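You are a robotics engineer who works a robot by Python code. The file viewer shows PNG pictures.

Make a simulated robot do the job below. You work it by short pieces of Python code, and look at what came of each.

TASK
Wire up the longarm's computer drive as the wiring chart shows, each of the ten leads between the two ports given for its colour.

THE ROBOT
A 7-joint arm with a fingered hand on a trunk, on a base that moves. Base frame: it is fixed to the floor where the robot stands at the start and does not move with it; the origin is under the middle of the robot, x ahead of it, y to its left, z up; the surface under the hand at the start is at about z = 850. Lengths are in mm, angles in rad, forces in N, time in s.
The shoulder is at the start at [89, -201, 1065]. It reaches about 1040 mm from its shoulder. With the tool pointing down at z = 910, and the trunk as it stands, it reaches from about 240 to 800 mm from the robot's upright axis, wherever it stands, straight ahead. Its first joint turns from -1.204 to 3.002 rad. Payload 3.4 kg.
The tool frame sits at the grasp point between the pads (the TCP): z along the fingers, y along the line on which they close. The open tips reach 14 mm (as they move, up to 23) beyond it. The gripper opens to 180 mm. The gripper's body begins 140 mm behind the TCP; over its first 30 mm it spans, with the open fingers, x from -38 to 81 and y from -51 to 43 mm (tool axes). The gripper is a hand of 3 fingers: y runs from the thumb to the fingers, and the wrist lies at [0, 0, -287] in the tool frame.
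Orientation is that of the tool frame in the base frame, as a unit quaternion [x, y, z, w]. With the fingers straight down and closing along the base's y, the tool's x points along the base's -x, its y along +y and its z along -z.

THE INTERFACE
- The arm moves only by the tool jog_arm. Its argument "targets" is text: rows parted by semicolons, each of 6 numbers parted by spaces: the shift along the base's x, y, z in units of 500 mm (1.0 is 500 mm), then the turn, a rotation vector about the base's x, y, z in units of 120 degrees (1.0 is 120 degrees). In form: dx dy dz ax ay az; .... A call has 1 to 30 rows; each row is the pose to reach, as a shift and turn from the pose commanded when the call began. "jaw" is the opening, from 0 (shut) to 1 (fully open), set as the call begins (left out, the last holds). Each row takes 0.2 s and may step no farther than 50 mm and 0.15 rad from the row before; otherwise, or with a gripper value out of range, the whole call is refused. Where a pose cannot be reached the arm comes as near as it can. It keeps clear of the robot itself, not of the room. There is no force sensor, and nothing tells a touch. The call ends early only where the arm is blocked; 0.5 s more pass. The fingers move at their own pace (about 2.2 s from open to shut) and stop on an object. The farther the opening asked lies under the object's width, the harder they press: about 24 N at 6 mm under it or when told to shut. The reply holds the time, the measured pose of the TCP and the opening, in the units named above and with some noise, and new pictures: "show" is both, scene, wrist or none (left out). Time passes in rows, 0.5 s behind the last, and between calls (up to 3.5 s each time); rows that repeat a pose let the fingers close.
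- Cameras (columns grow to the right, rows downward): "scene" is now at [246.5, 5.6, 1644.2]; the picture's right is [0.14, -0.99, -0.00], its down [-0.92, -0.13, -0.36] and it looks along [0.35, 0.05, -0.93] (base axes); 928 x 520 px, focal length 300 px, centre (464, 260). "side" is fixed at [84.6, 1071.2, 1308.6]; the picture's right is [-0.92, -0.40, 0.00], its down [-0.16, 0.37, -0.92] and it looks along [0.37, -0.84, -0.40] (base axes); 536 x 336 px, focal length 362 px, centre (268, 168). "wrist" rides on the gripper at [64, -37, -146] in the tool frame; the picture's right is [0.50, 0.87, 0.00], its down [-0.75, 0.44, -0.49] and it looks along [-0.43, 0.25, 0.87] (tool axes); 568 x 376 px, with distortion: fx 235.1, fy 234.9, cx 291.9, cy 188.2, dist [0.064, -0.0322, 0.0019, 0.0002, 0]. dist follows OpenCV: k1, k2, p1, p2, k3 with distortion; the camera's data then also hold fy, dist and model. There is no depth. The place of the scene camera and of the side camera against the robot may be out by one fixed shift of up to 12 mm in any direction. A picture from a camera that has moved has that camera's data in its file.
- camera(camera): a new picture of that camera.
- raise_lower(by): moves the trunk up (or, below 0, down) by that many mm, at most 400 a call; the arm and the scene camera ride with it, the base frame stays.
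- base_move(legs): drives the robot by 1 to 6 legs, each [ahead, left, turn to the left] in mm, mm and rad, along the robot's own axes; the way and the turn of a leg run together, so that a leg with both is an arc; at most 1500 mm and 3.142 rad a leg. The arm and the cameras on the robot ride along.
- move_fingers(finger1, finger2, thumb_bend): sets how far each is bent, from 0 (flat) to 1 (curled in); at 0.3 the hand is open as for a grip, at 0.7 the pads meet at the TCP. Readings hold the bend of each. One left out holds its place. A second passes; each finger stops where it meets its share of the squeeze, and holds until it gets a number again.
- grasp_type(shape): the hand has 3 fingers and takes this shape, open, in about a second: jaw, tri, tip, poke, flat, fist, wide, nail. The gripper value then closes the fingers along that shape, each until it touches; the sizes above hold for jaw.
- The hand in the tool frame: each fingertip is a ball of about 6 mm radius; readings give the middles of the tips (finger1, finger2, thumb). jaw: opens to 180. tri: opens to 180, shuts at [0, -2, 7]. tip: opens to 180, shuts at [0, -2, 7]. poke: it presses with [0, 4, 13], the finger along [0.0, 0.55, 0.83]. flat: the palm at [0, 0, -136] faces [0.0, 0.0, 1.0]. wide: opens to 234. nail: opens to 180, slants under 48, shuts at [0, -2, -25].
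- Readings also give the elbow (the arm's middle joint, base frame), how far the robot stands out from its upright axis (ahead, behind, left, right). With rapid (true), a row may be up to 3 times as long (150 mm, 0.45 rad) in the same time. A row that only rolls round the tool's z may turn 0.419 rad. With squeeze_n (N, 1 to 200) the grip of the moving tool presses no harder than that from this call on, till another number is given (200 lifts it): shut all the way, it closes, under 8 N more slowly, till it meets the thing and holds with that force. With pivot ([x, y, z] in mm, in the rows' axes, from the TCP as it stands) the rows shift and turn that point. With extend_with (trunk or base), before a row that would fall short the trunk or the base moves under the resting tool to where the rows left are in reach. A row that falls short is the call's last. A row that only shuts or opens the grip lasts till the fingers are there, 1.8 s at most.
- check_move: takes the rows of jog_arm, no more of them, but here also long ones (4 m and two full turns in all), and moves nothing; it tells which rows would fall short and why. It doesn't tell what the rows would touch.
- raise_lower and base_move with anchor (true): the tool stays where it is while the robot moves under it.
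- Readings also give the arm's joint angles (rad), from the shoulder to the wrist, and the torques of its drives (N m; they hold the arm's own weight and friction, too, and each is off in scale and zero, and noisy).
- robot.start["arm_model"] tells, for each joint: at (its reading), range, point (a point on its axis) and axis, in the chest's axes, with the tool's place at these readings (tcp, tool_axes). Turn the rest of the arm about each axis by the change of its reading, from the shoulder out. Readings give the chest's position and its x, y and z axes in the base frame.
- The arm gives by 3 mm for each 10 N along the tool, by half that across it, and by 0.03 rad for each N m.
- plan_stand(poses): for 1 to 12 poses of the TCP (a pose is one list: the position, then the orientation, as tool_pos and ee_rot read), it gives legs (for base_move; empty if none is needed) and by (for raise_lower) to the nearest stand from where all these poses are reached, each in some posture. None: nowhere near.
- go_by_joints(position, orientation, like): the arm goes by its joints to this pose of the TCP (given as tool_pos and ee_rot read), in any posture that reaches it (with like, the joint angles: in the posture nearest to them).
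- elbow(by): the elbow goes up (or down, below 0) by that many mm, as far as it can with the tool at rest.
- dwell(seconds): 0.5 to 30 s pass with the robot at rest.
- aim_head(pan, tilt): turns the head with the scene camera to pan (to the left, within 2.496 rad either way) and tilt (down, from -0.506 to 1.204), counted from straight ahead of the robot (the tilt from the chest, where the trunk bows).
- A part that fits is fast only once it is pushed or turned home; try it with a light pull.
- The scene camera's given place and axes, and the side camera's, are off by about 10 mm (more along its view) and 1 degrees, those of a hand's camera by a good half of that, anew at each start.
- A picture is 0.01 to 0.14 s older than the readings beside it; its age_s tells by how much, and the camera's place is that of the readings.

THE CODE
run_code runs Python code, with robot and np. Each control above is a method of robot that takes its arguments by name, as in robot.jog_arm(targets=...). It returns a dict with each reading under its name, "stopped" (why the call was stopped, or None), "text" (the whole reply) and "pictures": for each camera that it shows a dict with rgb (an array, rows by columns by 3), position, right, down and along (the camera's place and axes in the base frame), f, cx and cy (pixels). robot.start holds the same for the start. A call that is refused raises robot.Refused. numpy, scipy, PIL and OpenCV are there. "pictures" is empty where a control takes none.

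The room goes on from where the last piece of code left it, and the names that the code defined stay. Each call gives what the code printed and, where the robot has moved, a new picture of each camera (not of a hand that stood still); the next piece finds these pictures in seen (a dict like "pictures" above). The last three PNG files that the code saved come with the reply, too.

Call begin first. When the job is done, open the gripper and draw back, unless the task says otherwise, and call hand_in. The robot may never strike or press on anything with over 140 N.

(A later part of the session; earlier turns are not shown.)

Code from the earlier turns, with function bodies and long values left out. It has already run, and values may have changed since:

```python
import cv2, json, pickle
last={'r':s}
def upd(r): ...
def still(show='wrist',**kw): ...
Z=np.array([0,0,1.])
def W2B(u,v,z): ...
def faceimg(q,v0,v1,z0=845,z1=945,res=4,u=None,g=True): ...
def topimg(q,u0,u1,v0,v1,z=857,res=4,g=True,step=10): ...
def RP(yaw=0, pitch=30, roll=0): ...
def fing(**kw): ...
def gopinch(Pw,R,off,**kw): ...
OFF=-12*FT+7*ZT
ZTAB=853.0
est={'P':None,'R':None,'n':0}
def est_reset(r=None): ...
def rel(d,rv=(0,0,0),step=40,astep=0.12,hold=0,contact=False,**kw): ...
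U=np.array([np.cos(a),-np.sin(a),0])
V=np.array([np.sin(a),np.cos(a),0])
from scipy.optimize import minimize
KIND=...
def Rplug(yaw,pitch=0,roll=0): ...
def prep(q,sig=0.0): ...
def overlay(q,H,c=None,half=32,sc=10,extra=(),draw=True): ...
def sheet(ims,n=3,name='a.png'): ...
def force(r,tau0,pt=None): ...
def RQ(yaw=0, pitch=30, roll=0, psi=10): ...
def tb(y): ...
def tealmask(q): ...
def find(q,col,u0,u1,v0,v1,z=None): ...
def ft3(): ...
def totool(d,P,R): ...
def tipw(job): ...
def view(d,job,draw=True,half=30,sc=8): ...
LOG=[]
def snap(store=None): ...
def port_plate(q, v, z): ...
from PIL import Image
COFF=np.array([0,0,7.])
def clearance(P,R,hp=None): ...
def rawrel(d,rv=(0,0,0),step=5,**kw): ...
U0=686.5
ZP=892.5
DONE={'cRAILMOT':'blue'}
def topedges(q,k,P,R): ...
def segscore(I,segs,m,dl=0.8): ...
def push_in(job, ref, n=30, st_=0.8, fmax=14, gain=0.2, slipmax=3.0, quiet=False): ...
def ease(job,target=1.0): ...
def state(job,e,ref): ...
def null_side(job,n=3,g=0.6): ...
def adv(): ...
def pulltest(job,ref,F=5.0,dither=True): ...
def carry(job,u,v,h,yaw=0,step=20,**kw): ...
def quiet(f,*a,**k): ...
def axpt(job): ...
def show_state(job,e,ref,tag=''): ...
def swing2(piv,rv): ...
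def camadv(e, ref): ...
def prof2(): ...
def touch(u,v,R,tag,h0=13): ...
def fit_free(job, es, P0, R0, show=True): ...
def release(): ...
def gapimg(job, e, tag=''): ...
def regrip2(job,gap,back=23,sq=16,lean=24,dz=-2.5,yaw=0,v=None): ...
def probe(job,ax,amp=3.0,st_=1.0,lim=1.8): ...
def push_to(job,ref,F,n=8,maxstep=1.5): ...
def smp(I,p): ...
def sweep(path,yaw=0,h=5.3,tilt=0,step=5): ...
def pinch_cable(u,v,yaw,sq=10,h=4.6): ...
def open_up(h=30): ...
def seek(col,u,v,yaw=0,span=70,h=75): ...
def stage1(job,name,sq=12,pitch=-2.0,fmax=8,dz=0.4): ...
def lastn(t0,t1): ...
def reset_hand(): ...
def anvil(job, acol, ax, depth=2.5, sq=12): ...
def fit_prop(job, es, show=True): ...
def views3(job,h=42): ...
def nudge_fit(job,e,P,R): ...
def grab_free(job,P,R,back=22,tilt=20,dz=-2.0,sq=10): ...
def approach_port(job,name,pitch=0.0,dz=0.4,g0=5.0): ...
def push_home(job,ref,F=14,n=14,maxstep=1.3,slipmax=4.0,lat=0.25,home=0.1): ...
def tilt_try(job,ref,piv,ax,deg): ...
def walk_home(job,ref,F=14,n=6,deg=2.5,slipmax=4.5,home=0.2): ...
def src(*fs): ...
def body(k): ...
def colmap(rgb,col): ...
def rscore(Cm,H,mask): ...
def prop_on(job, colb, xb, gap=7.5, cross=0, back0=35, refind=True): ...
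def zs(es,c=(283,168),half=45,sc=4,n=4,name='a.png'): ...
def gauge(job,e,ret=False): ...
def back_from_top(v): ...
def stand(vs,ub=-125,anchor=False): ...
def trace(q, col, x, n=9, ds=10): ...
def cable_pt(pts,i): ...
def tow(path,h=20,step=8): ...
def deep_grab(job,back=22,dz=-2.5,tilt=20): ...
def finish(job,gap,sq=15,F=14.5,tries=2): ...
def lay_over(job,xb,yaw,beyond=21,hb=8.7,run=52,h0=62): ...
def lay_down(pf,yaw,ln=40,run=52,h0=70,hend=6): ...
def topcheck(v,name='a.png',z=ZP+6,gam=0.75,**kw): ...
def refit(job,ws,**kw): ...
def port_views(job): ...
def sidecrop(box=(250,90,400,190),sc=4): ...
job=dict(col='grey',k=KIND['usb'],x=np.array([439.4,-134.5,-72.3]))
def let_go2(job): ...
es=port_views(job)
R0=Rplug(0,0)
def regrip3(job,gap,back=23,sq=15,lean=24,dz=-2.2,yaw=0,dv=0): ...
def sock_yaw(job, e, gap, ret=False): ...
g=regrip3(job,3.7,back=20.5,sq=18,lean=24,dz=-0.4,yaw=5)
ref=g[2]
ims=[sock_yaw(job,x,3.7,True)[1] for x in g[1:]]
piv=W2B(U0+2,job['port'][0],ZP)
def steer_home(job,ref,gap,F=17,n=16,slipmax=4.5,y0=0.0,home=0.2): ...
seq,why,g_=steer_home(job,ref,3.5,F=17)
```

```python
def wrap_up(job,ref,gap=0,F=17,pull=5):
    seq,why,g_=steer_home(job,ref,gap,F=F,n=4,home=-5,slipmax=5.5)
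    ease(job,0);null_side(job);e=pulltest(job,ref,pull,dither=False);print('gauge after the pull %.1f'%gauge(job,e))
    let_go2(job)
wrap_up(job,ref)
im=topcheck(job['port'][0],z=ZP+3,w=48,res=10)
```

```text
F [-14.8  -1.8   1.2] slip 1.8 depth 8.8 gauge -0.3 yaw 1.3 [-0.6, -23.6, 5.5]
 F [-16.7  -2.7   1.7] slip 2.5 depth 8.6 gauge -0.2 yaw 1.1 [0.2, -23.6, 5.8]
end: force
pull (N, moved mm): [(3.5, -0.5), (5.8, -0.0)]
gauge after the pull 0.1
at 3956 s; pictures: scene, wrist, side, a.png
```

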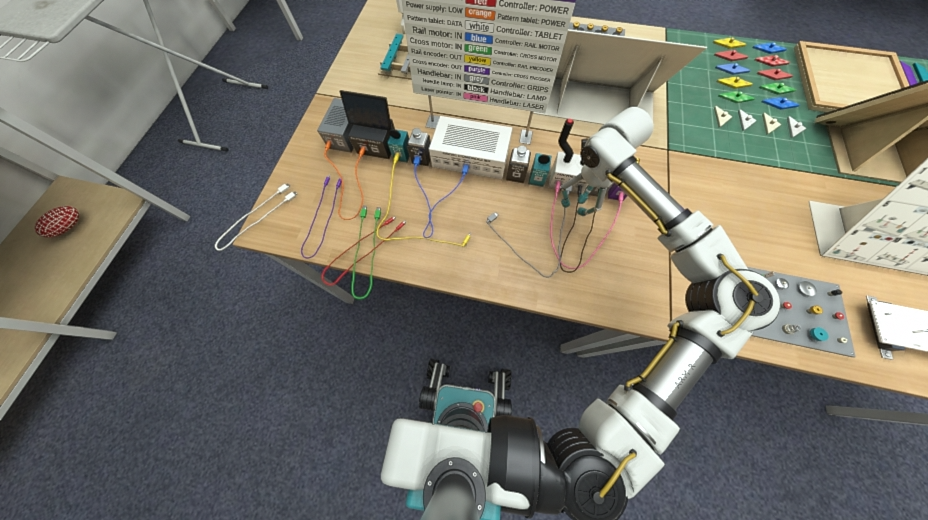

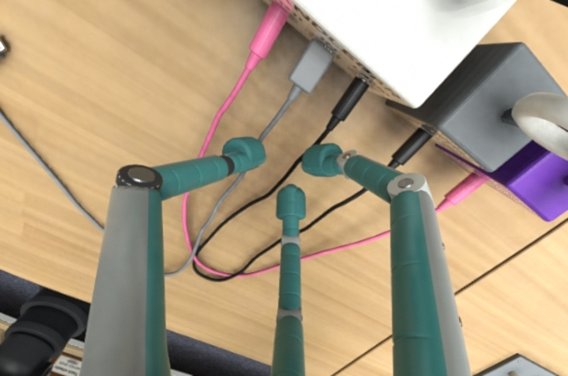

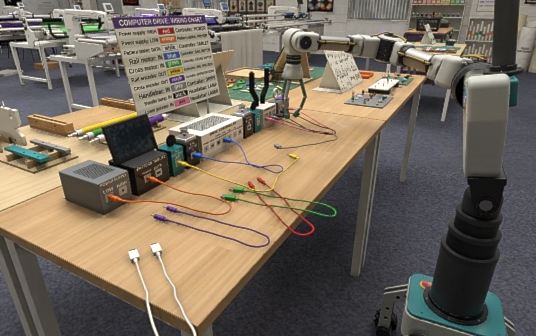

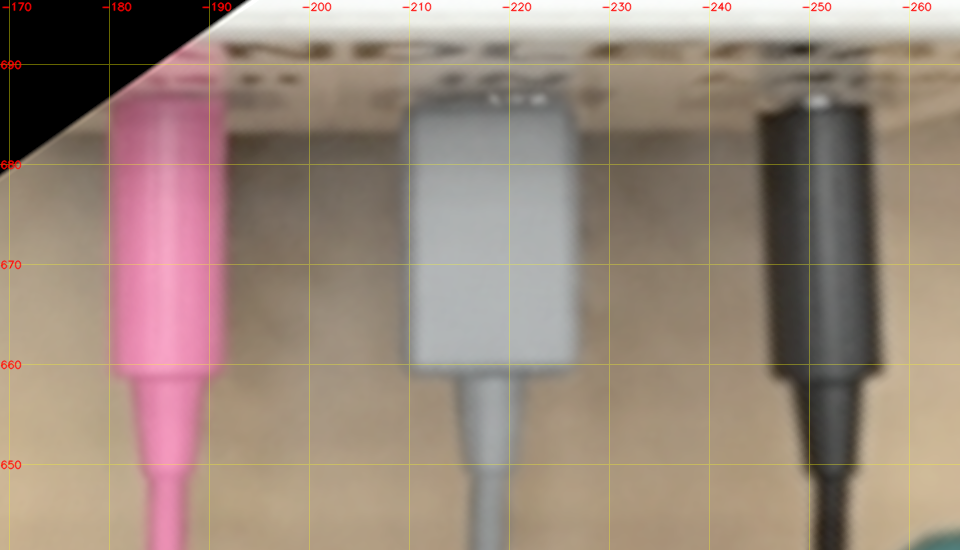

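```python
DONE['hbIN']='grey'
job=dict(col='black',k=KIND['barrel'],port=(-249.1,892.3),name='hbLAMP')
es=port_views(job)
R0=Rplug(2.5,3);P,R,pit,yw=fit_free(job,es,W2B(U0,*job['port'])+R0.apply([-0.8,0,0]),R0)
```

```text
front [-0.7 -0.4 -0.5] pitch 1.1 yaw 3.9 score 4.47 [array([-2.2,  0.8]), array([2.1, 0.4]), array([ 0.1, -0. ])]
at 3969 s; pictures: scene, wrist, side, a.png
```

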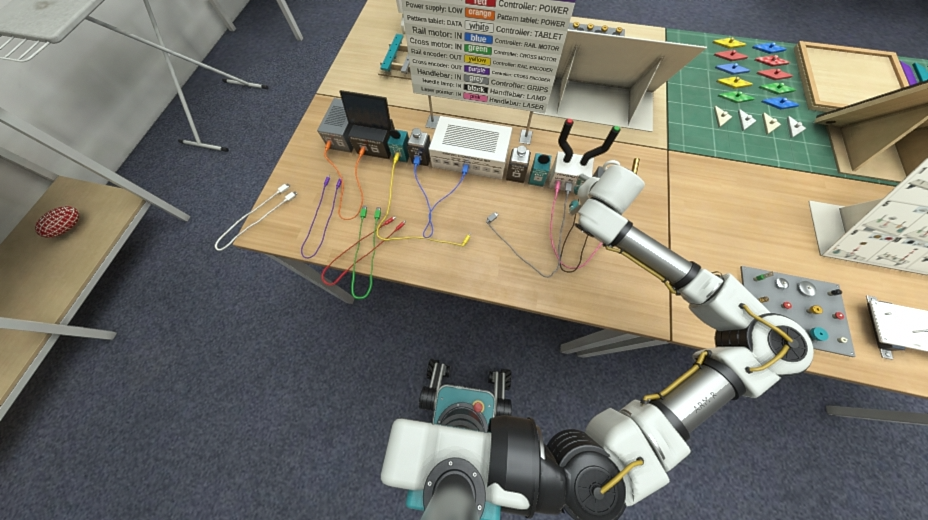

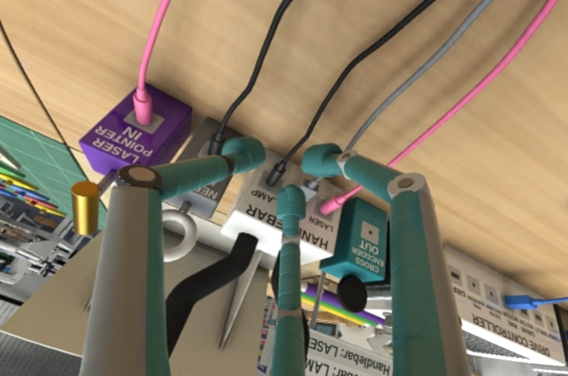

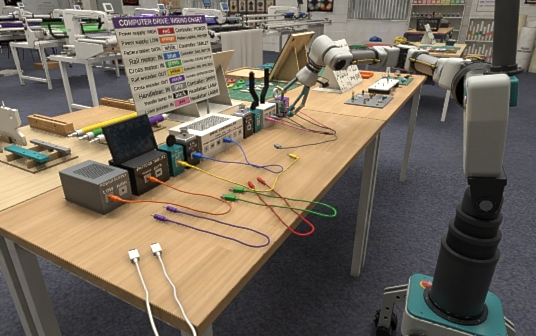

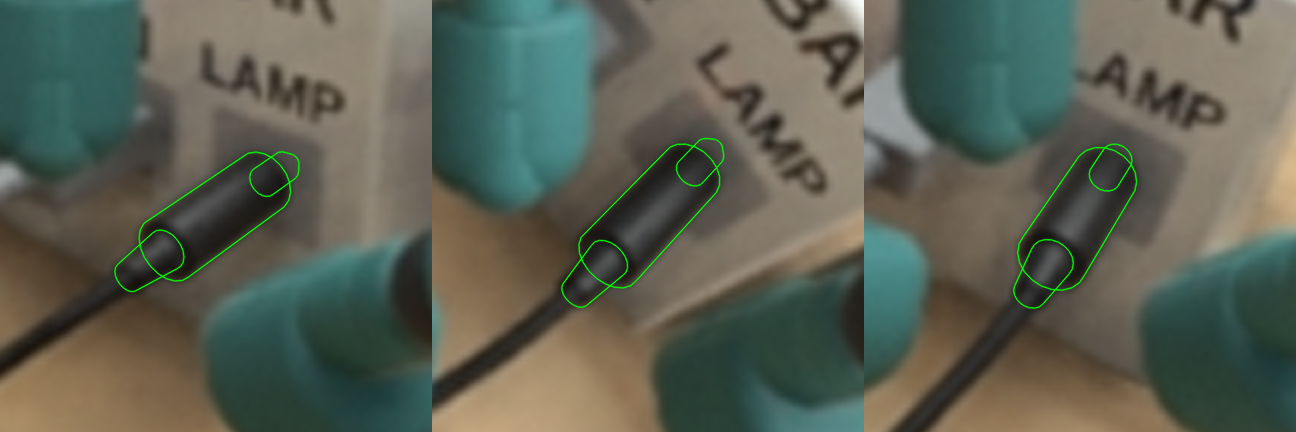

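```python
g=regrip3(job,0.7,back=23,sq=14,lean=24,dz=-2.6,yaw=3);ref=g[2];ims=[view(g[1],job),view(ref,job)]
piv=W2B(U0+3,job['port'][0],ZP)
swing2(piv,-Z*np.radians(2.0));e=snap();show_state(job,e,ref,'yaw');ims.append(view(e,job))
seq,why=walk_home(job,ref,F=14,n=2,home=-5,slipmax=4.2,deg=2.0);ims.append(view(seq[-1],job,draw=False))
ease(job,0);print(null_side(job));release();sheet(ims,4,'b.png')
im=topcheck(-249,z=ZP+1,w=48,res=10)
```

```text
plate [-0.3  0.8] [-0.2  0.6]
4 N [[5.3, 2.2, 8.7], [-4.6, 1.8, 7.5], [0.3, -18.4, 7.0]] [-0.3 -0.  -0.7]
10 N [[3.9, 2.1, 8.7], [-4.5, 2.3, 6.9], [0.5, -17.7, 6.9]] [-0.3 -0.1 -0.4]
14 N [[3.9, 2.1, 8.7], [-4.5, 2.3, 6.9], [-0.1, -17.5, 6.2]] [-0.2 -0.4 -0.4]
yaw F [ 2.2 -0.3 -0.5] slip -0.1 depth 9.2 [[3.9, 2.1, 8.7], [-4.5, 2.3, 6.9], [-0.1, -17.5, 6.2]]
push F [-13.4  -1.2   1.4] slip 1.4 depth 9.8 gauge 0.2 force | rock F [-14.4  -1.6   1.7] slip 1.8 depth 9.1 gauge 9.0 [-0.1, -17.5, 6.2]
push F [-13.7  -1.6   1. ] slip 1.8 depth 9.3 gauge 8.6 force | rock F [-11.4  -1.4   1.4] slip 1.7 depth 10.2 gauge 6.7 [-0.1, -17.5, 6.2]
end: steps
[ 3.1 -0.4 -0.1]
at 4004 s; pictures: scene, wrist, side, b.png, a.png
```

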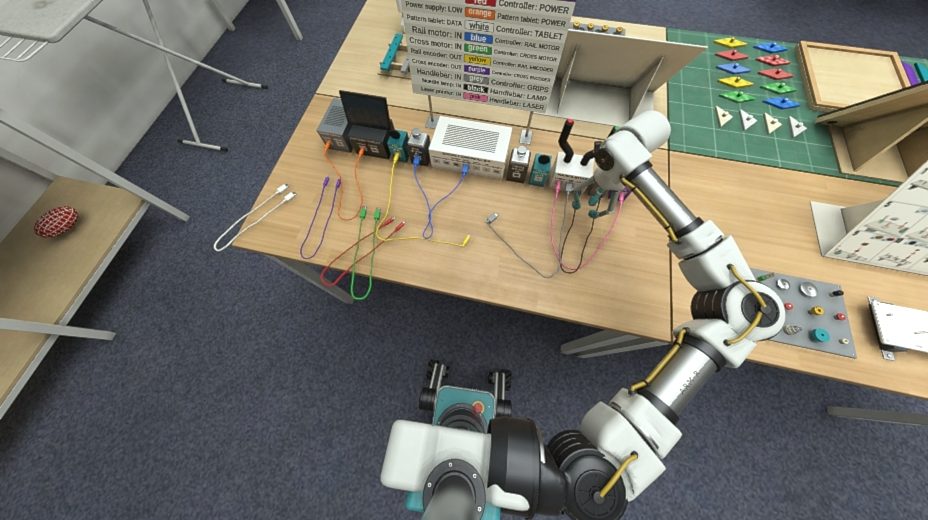

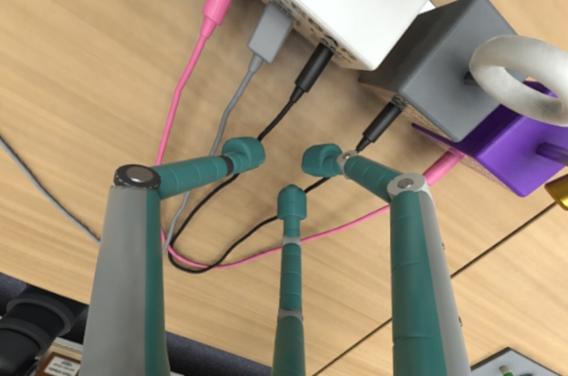

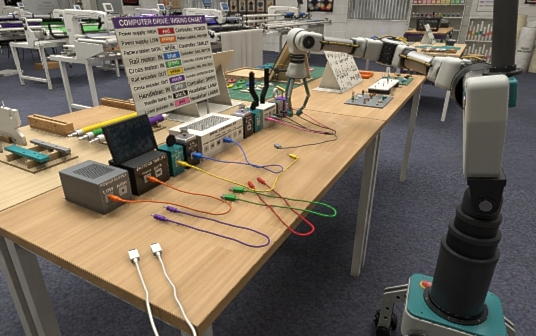

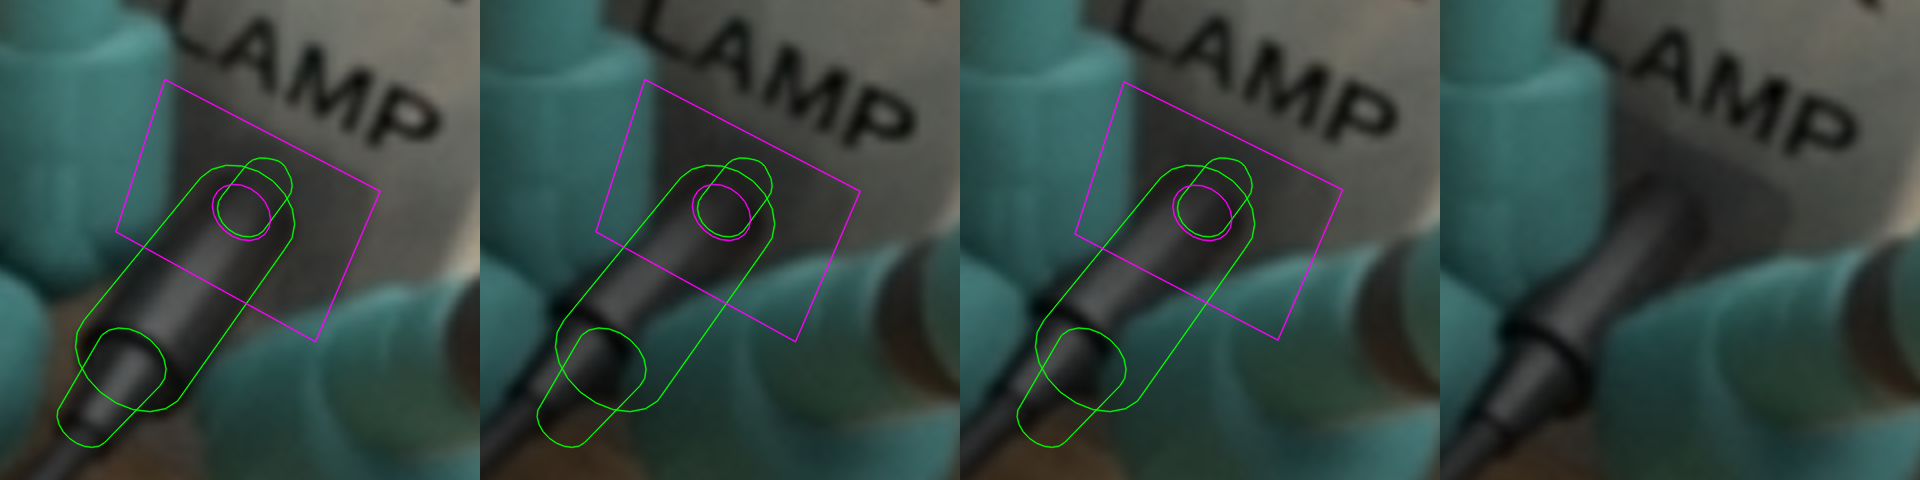

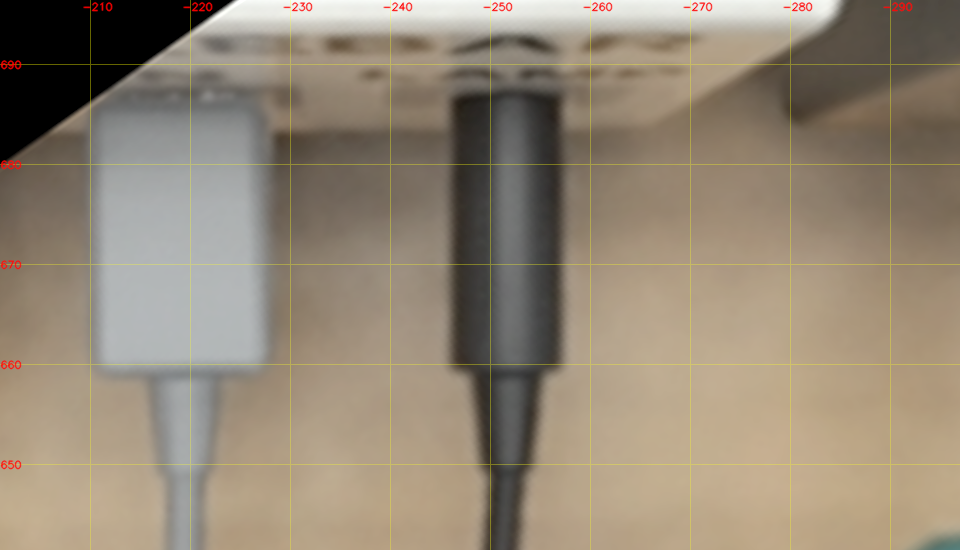

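```python
back_from_top(-249)
stand(-40)
gopinch(W2B(470,110,ZTAB+170),RP(0,5),OFF,step=25);d=snap()
fy=find(d['q'],'yellow',400,520,0,120)
Image.fromarray(topimg(d['q'],370,620,-80,280,z=ZTAB+3,res=3,step=20)).save('a.png')
jobg=seek('grey',550,-5,span=60,h=70)
print([f[0] for f in fy]);print(np.round(trace(LOG[-1]['q'],'grey',jobg['x'])))
```

```text
base at [-107.8, 170.1, -0.009] tool [535. -42. 967.]
grey [538.94  -3.74 -36.45] 0.85
[array([448.32,  55.59, -16.83])]
[[520.  10.]
 [516.   1.]
 [509.  -6.]
 [502. -14.]
 [496. -21.]
 [490. -29.]
 [484. -37.]
 [478. -45.]
 [472. -54.]
 [466. -62.]]
at 4022 s; pictures: scene, wrist, side, a.png, b.png
```

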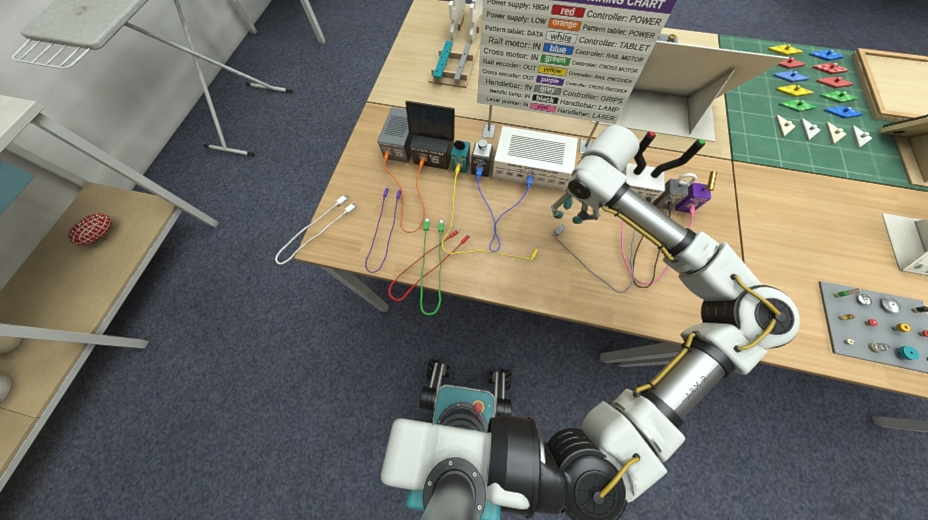

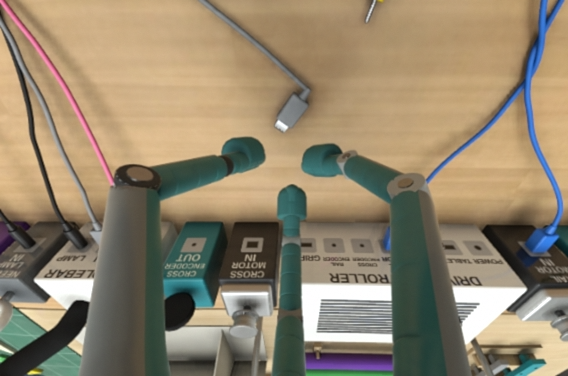

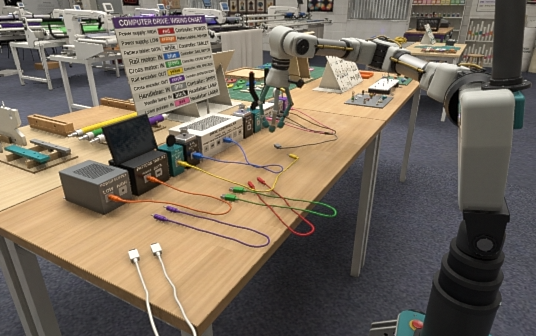

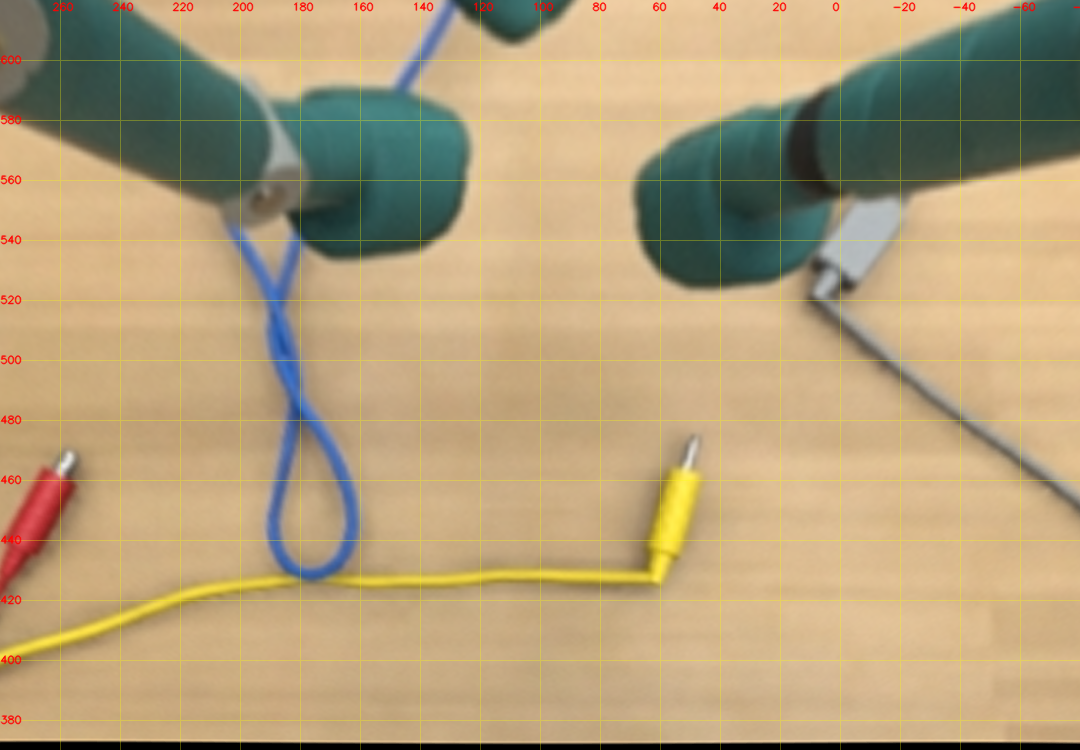

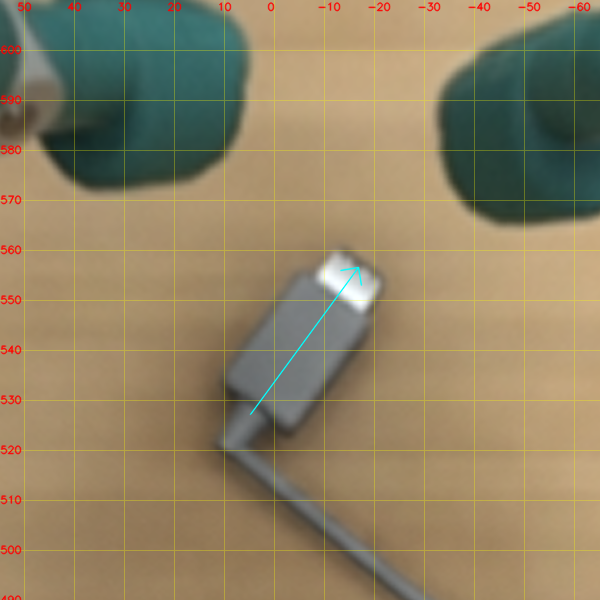

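```python
job=dict(col='yellow',k=KIND['jack'],x=fy[0][0].copy())
es=pinch_cable(428.3,101,-90)
tow([(412,100,-90)],h=18);tow([(415,100,-90)],h=70);tow([(450,85,-85),(520,10,-75)],h=85,step=12)
s=lay_over(job,jobg['x'],-78,h0=70,beyond=21,run=48)
```

```text
[[3.2, 2.1, 8.4], [-2.9, 3.1, 8.2], [0.1, -8.4, 7.6]]
[[2.3, 2.2, 9.2], [-3.2, 2.2, 8.0], [-0.1, -7.0, 7.5]]
lies at [544.8 -39.8 -78.5] 0.76
at 4057 s; pictures: scene, wrist, side, b.png
```

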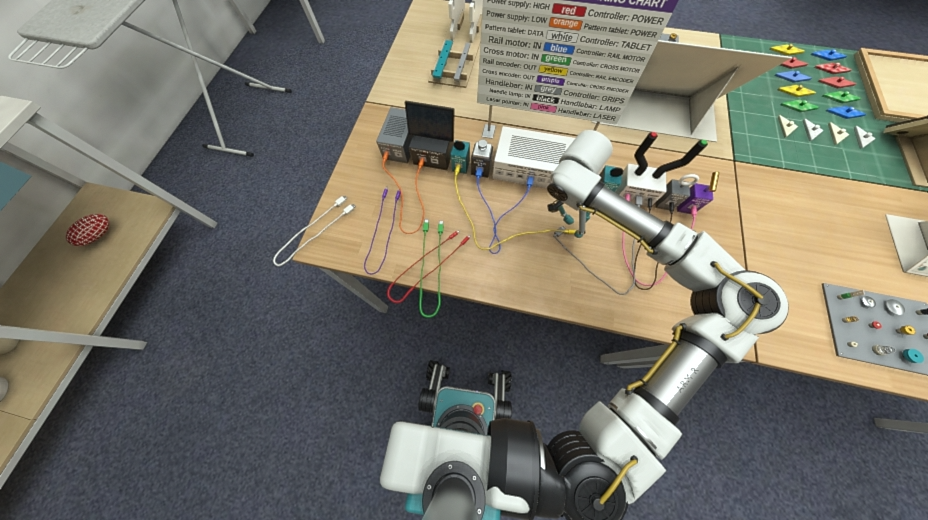

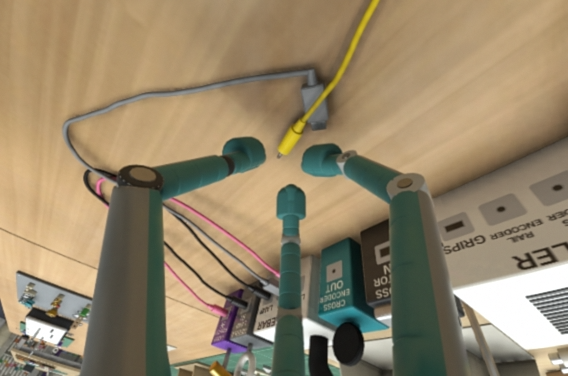

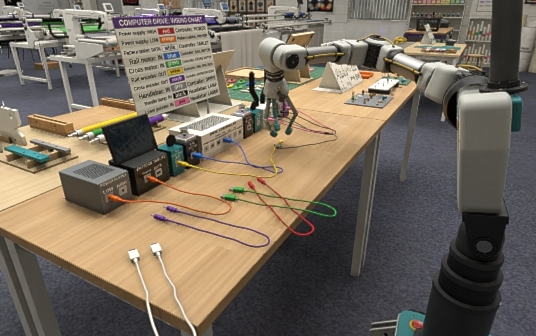

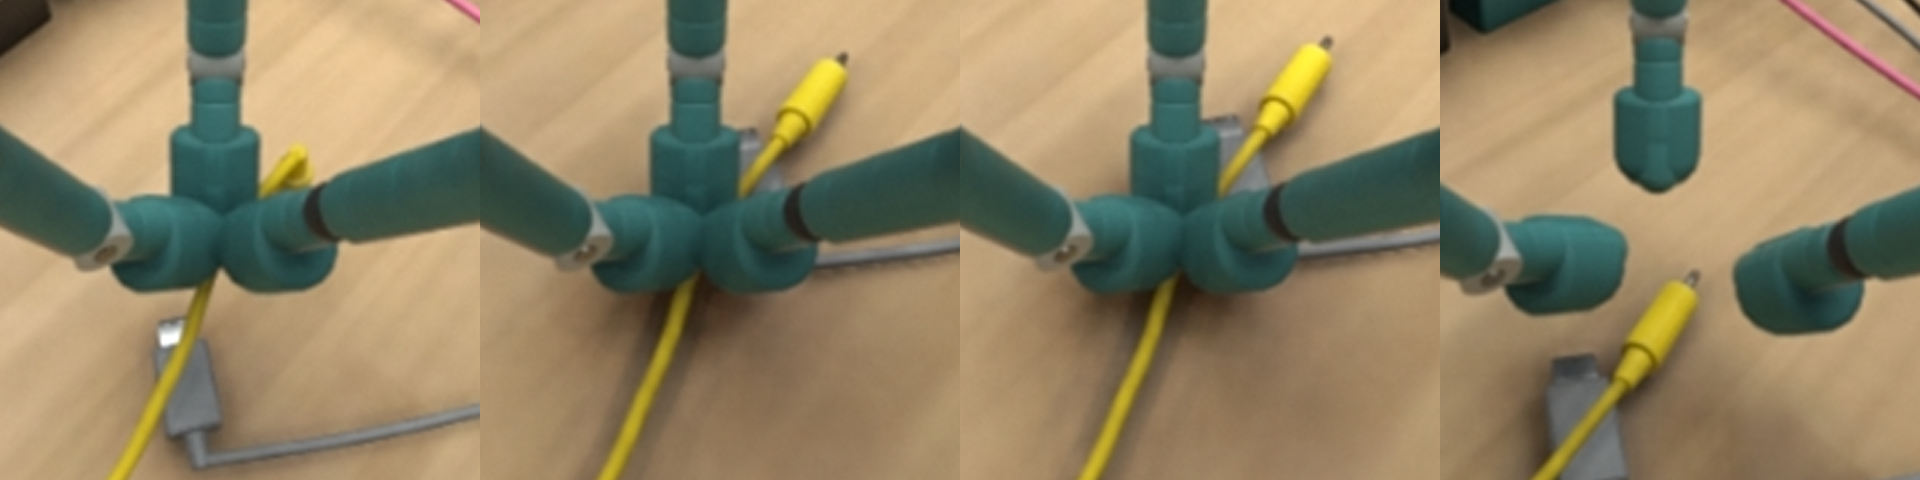

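```python
deep_grab(job,back=21.5,dz=-2.4)
```

```text
front [548.2 -55.1 859.1] pitch -13.0 yaw -76.3 score 6.56; axis at the grip 11.0 over the table
nudge [ 0.2 -0.3]
nudge [-1.   0.6]
3 N [[4.9, 3.2, 8.1], [-4.9, 1.6, 8.3], [-0.2, -19.1, 7.2]]
10 N [[4.1, 3.6, 6.8], [-4.2, 2.4, 7.5], [0.3, -16.1, 6.0]] [0.  0.1 0.1]
hand fit: shift [1.44 0.66 0.06] yaw,pitch,roll [-0.73 -0.23 -0.  ] score 6.14 0.55
in hand [-20.28  -7.4   11.84] [-0.94 -0.01  0.35] tips on plug [[-24.8, 10.7, -3.7], [-16.7, 9.6, -1.5], [-21.2, -9.0, -1.6]]
at 4078 s; pictures: scene, wrist, side, a.png
```

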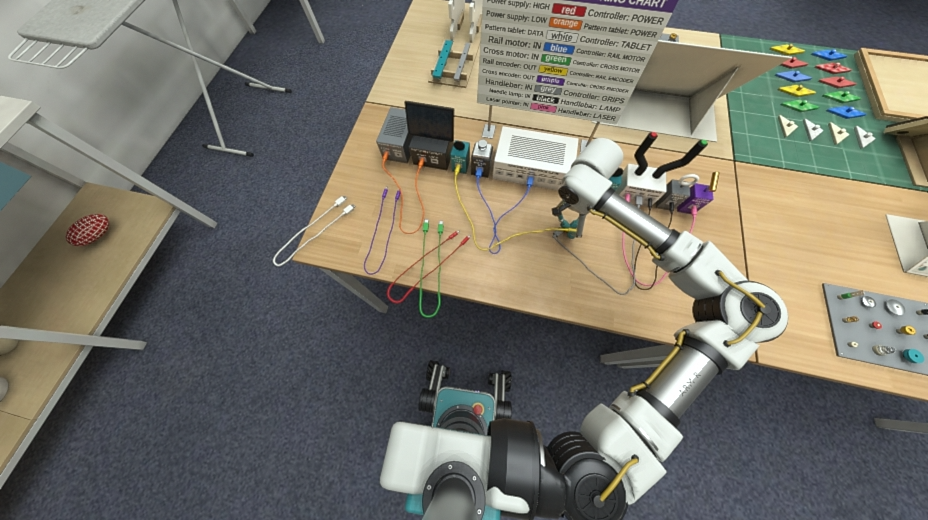

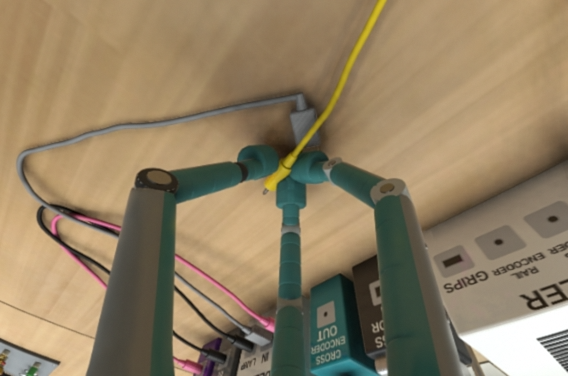

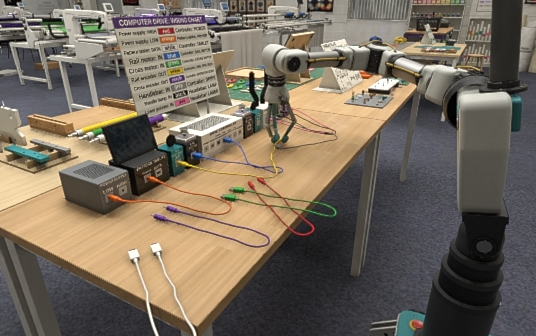

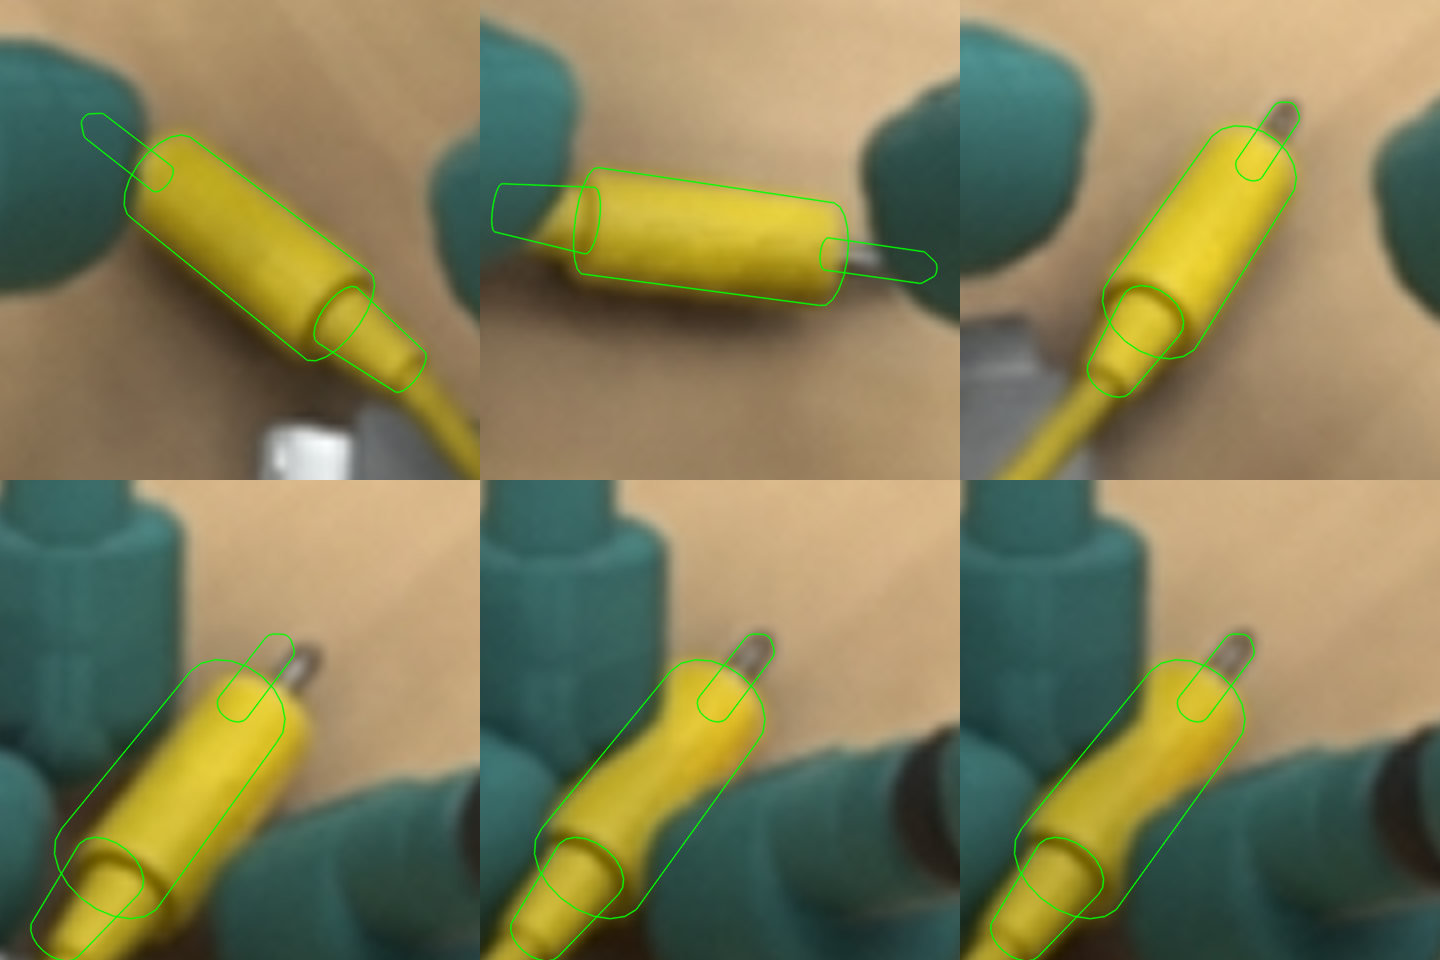

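```python
carry(job,565,-50,45,yaw=-68,step=10)
carry(job,610,10,50,yaw=-30,step=12)
ref=approach_port(job,'cRAILENC',pitch=-2.0,g0=5.5)
print(job['port'],tipw(job))
Image.fromarray(faceimg(LOG[-4]['q'],-10,130,z0=870,z1=940,res=6,g=False)).save('b.png')
seq=push_in(job,ref,n=26,st_=1.0,fmax=8,gain=0.15,slipmax=2.0)
print('gauge',gauge(job,seq[-1]),ft3())
sheet([view(ref,job)]+[view(e,job,draw=False) for e in [seq[min(2,len(seq)-1)],seq[len(seq)//2],seq[-1]]],4)
```

```text
at [565. -50. 898.] held 0.50 [-0.07  0.18  0.99]
at [610.  10. 903.] held 0.49 [-0.12  0.11  0.98]
at [646.  45. 893.] held 0.52 [-0.08 -0.12  0.98]
18 hole [ 45.78 892.14   0.98]
11 hole [ 45.91 892.45   0.98]
hand fit: shift [0.02 0.06 0.09] yaw,pitch,roll [-0.71 -0.21  0.  ] score 6.28 0.53
in hand [-20.33  -7.59  11.95] [-0.94 -0.03  0.35] tips on plug [[-25.0, 10.6, -3.7], [-16.9, 9.6, -1.5], [-21.2, -9.0, -1.6]]
(np.float64(45.84316299801072), np.float64(892.2945683218538)) [680.96  45.86 892.67]
cmd -4.5 depth -4.6 slip 0.0 (1.00) F [-0.  -0.2  0.3] v,z [0.  0.4]
cmd -3.5 depth -3.5 slip 0.0 (1.00) F [ 0.1 -0.1  0.1] v,z [0.  0.4]
cmd -2.5 depth -2.6 slip 0.0 (1.00) F [-0.1 -0.1  0.3] v,z [0.  0.4]
cmd -1.5 depth -1.5 slip 0.0 (1.00) F [ 0.1 -0.1 -0.2] v,z [0.  0.4]
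cmd -0.5 depth -0.7 slip 0.1 (1.00) F [-0.2 -0.   0.3] v,z [0.  0.4]
cmd 0.5 depth 0.5 slip 0.1 (1.00) F [ 0.2 -0.1  0. ] v,z [0.  0.4]
cmd 1.5 depth 0.9 slip 0.2 (1.00) F [-1.1 -0.2  0.3] v,z [0.  0.4]
cmd 2.5 depth 1.6 slip 0.4 (0.99) F [-1.3 -0.1 -0.4] v,z [0.  0.4]
cmd 3.5 depth 2.0 slip 0.5 (0.99) F [-2.9 -0.1  0.5] v,z [0.  0.4]
cmd 4.5 depth 2.2 slip 0.8 (0.99) F [-4.4 -0.   0.5] v,z [0.  0.4]
cmd 5.5 depth 3.4 slip 0.8 (0.99) F [-3.8 -0.1  0. ] v,z [0.  0.4]
cmd 6.5 depth 4.3 slip 0.9 (0.98) F [-3.6 -0.2  0. ] v,z [0.  0.4]
cmd 7.5 depth 5.3 slip 0.9 (0.98) F [-3.7 -0.3  0.2] v,z [0.  0.4]
cmd 8.5 depth 6.2 slip 1.0 (0.98) F [-4.  -0.1  0.3] v,z [0.  0.4]
cmd 9.5 depth 6.7 slip 1.1 (0.98) F [-4.7 -0.2 -0.3] v,z [0.  0.4]
cmd 10.5 depth 6.9 slip 1.3 (0.97) F [-6.5 -0.1  0.5] v,z [0.  0.4]
cmd 11.5 depth 6.7 slip 1.9 (0.97) F [-8.2  0.   0.5] v,z [0.  0.4]
end: force peak 8.2 depth 6.7
gauge 4.7 [[5.0, 3.7, 7.8], [-3.6, 2.0, 7.7], [0.3, -16.1, 6.0]]
at 4102 s; pictures: scene, wrist, side, b.png, a.png
```

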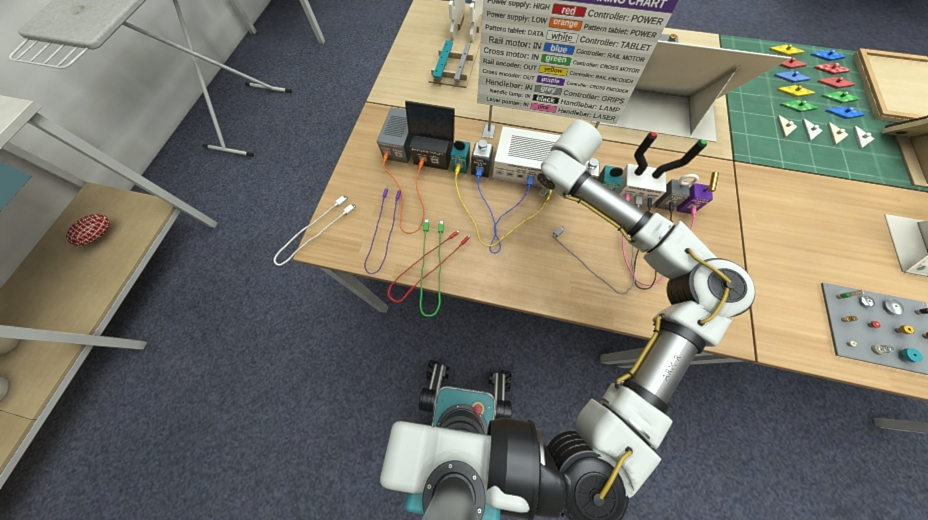

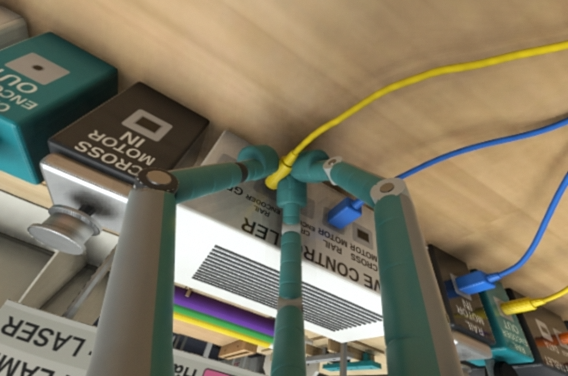

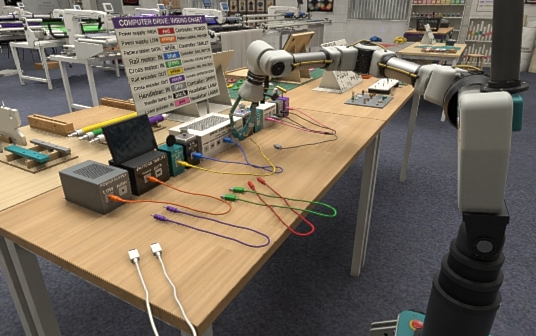

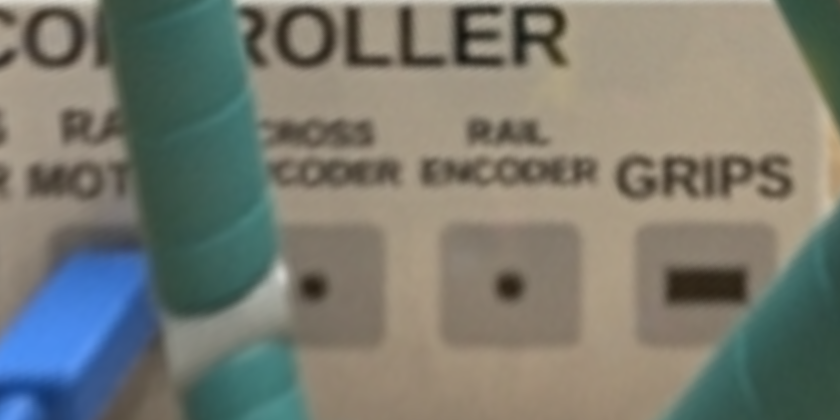

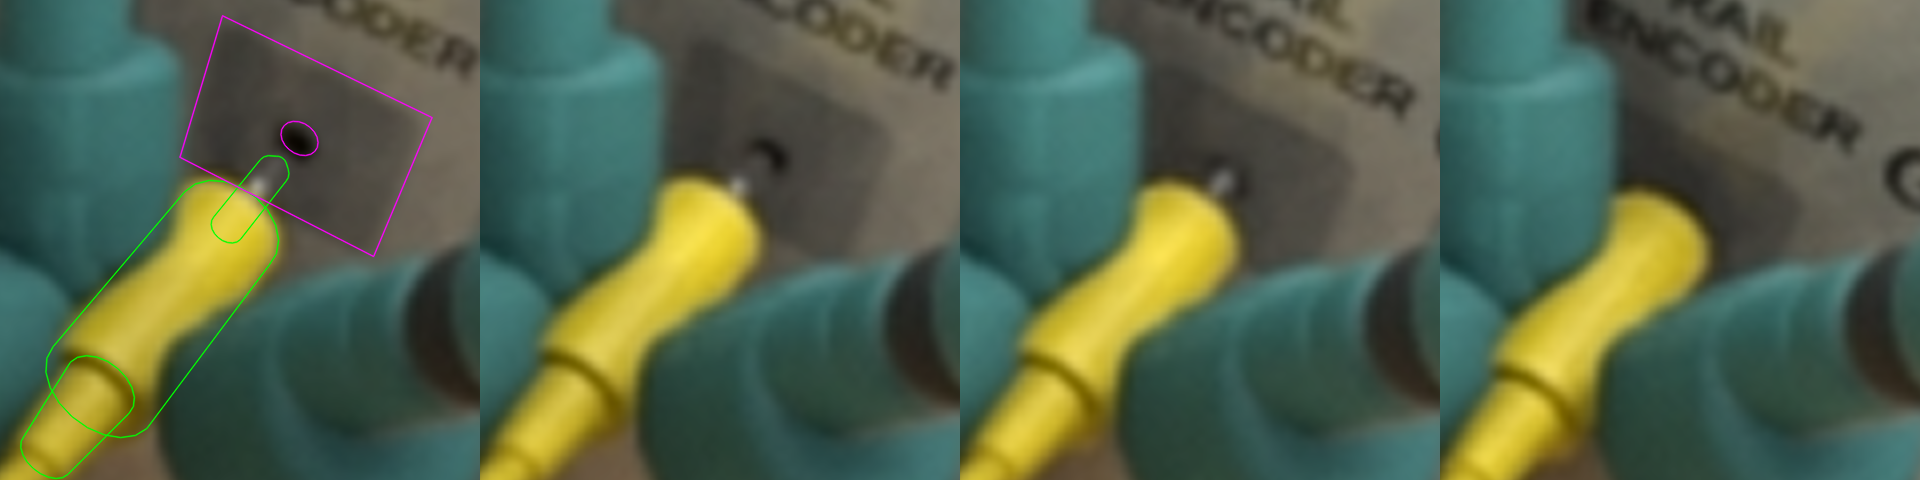

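```python
def finish(job,gap,sq=15,F=14.5,tries=2,lean=25):
    ims=[];why=''
    for t in range(tries):
        ease(job,0.5);release()
        g=quiet(regrip2,job,gap,sq=sq,dz=-2.1,lean=lean);print('regrip',np.round(job['x'],1),ft3(),null_side(job));ref=snap();job['ref']=ref
        seq,why=walk_home(job,ref,F=F);gs=[gauge(job,x) for x in seq[-2:]];gap=min(gs);ims+=[gauge(job,g[1],True)[1],gauge(job,seq[-1],True)[1]]
        if why in('home','lost') or gap<0.3: break
    print(ease(job,0))
    if why!='lost' and gap<0.6:
        null_side(job);e=pulltest(job,ref,5,dither=False);g2,im=gauge(job,e,True);ims.append(im);print('gap after the pull %.1f'%g2)
    sheet(ims,5,'b.png');return gap,why
gap,why=finish(job,4.9)
if gap<0.6: release();im=topcheck(job['port'][0],z=ZP+1)
```

```text
regrip [666.7  45.2   0.3] [[4.4, 2.1, 6.9], [-3.7, 0.8, 6.2], [0.3, -16.8, 6.0]] [0.2 0.6 0.1]
push F [-14.1   0.1   1.6] slip 2.1 depth 9.1 gauge 4.0 force | rock F [-11.1  -0.4   0.9] slip 2.1 depth 10.1 gauge 3.4 [0.3, -16.8, 6.0]
push F [-14.2  -0.5   2.2] slip 2.5 depth 13.8 gauge -0.1 force | rock F [-13.3  -1.5   3.1] slip 2.9 depth 13.8 gauge -0.2 [0.3, -16.8, 6.0]
push F [-15.   -0.8   2.3] slip 3.1 depth 13.5 gauge -0.5 force | rock F [-11.8  -0.    1.2] slip 3.6 depth 14.1 gauge -0.7 [0.3, -16.8, 6.0]
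end: home
[ 1.51 -0.37  0.2 ]
pull (N, moved mm): [(5.7, 0.6)]
gap after the pull 0.1
at 4153 s; pictures: scene, wrist, side, b.png, a.png
```

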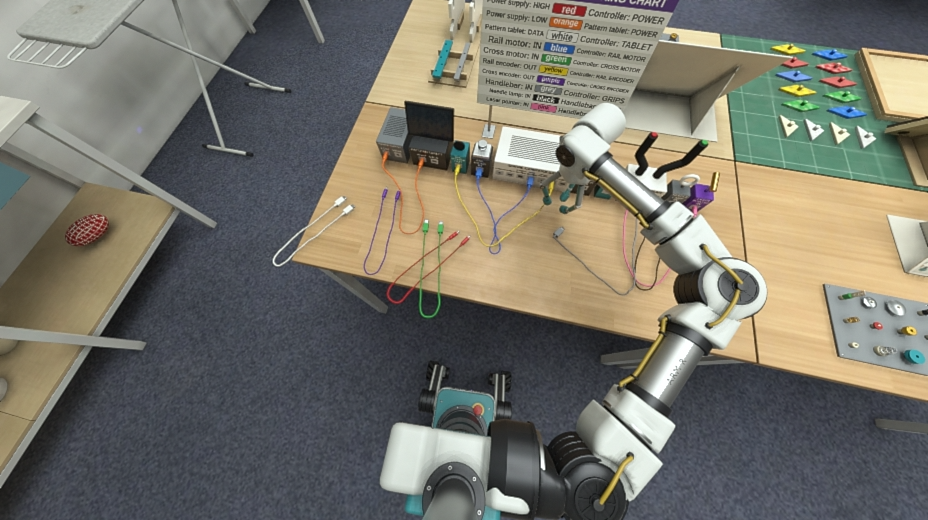

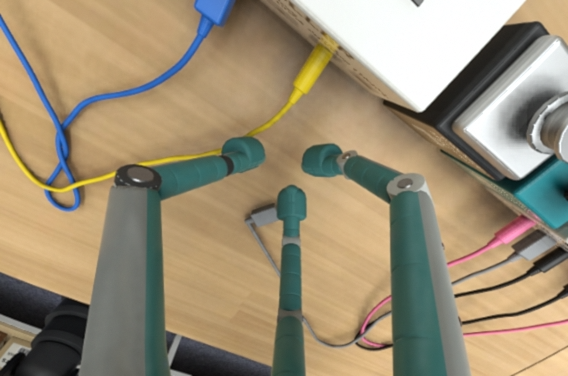

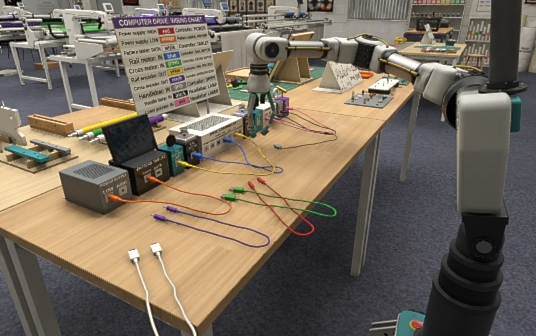

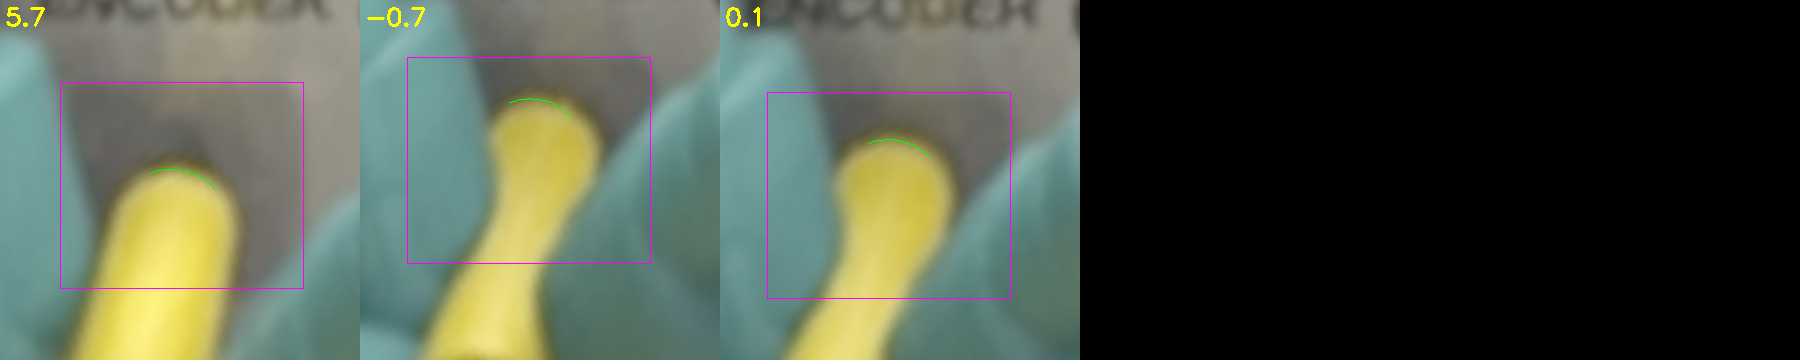

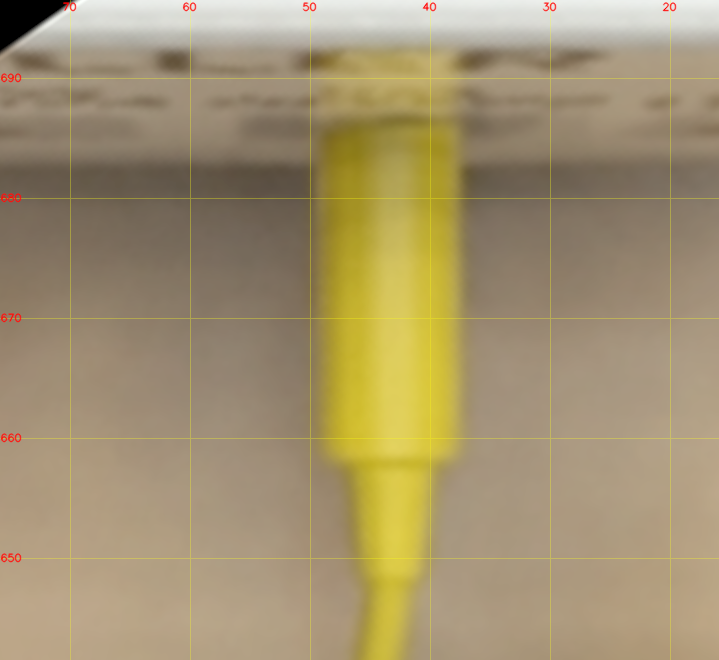

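```python
DONE['cRAILENC']='yellow';xg=jobg['x'].copy()
back_from_top(45)
gopinch(W2B(450,60,1000),RQ(0,5,0,0),COFF,step=30)
stand(400)
gopinch(W2B(330,515,ZTAB+70),RP(0,3),OFF,step=30);d=snap()
Image.fromarray(topimg(d['q'],250,380,450,580,z=ZTAB+2,res=5)).save('a.png')
gopinch(W2B(570,515,ZTAB+90),RP(0,8),OFF,step=30);d2=snap()
Image.fromarray(topimg(d2['q'],490,620,450,590,z=ZTAB+5,res=5)).save('b.png')
```

```text
base at [-71.6, 608.3, -0.009] tool [ 447.  502. 1006.]
at 4175 s; pictures: scene, wrist, side, a.png, b.png
```

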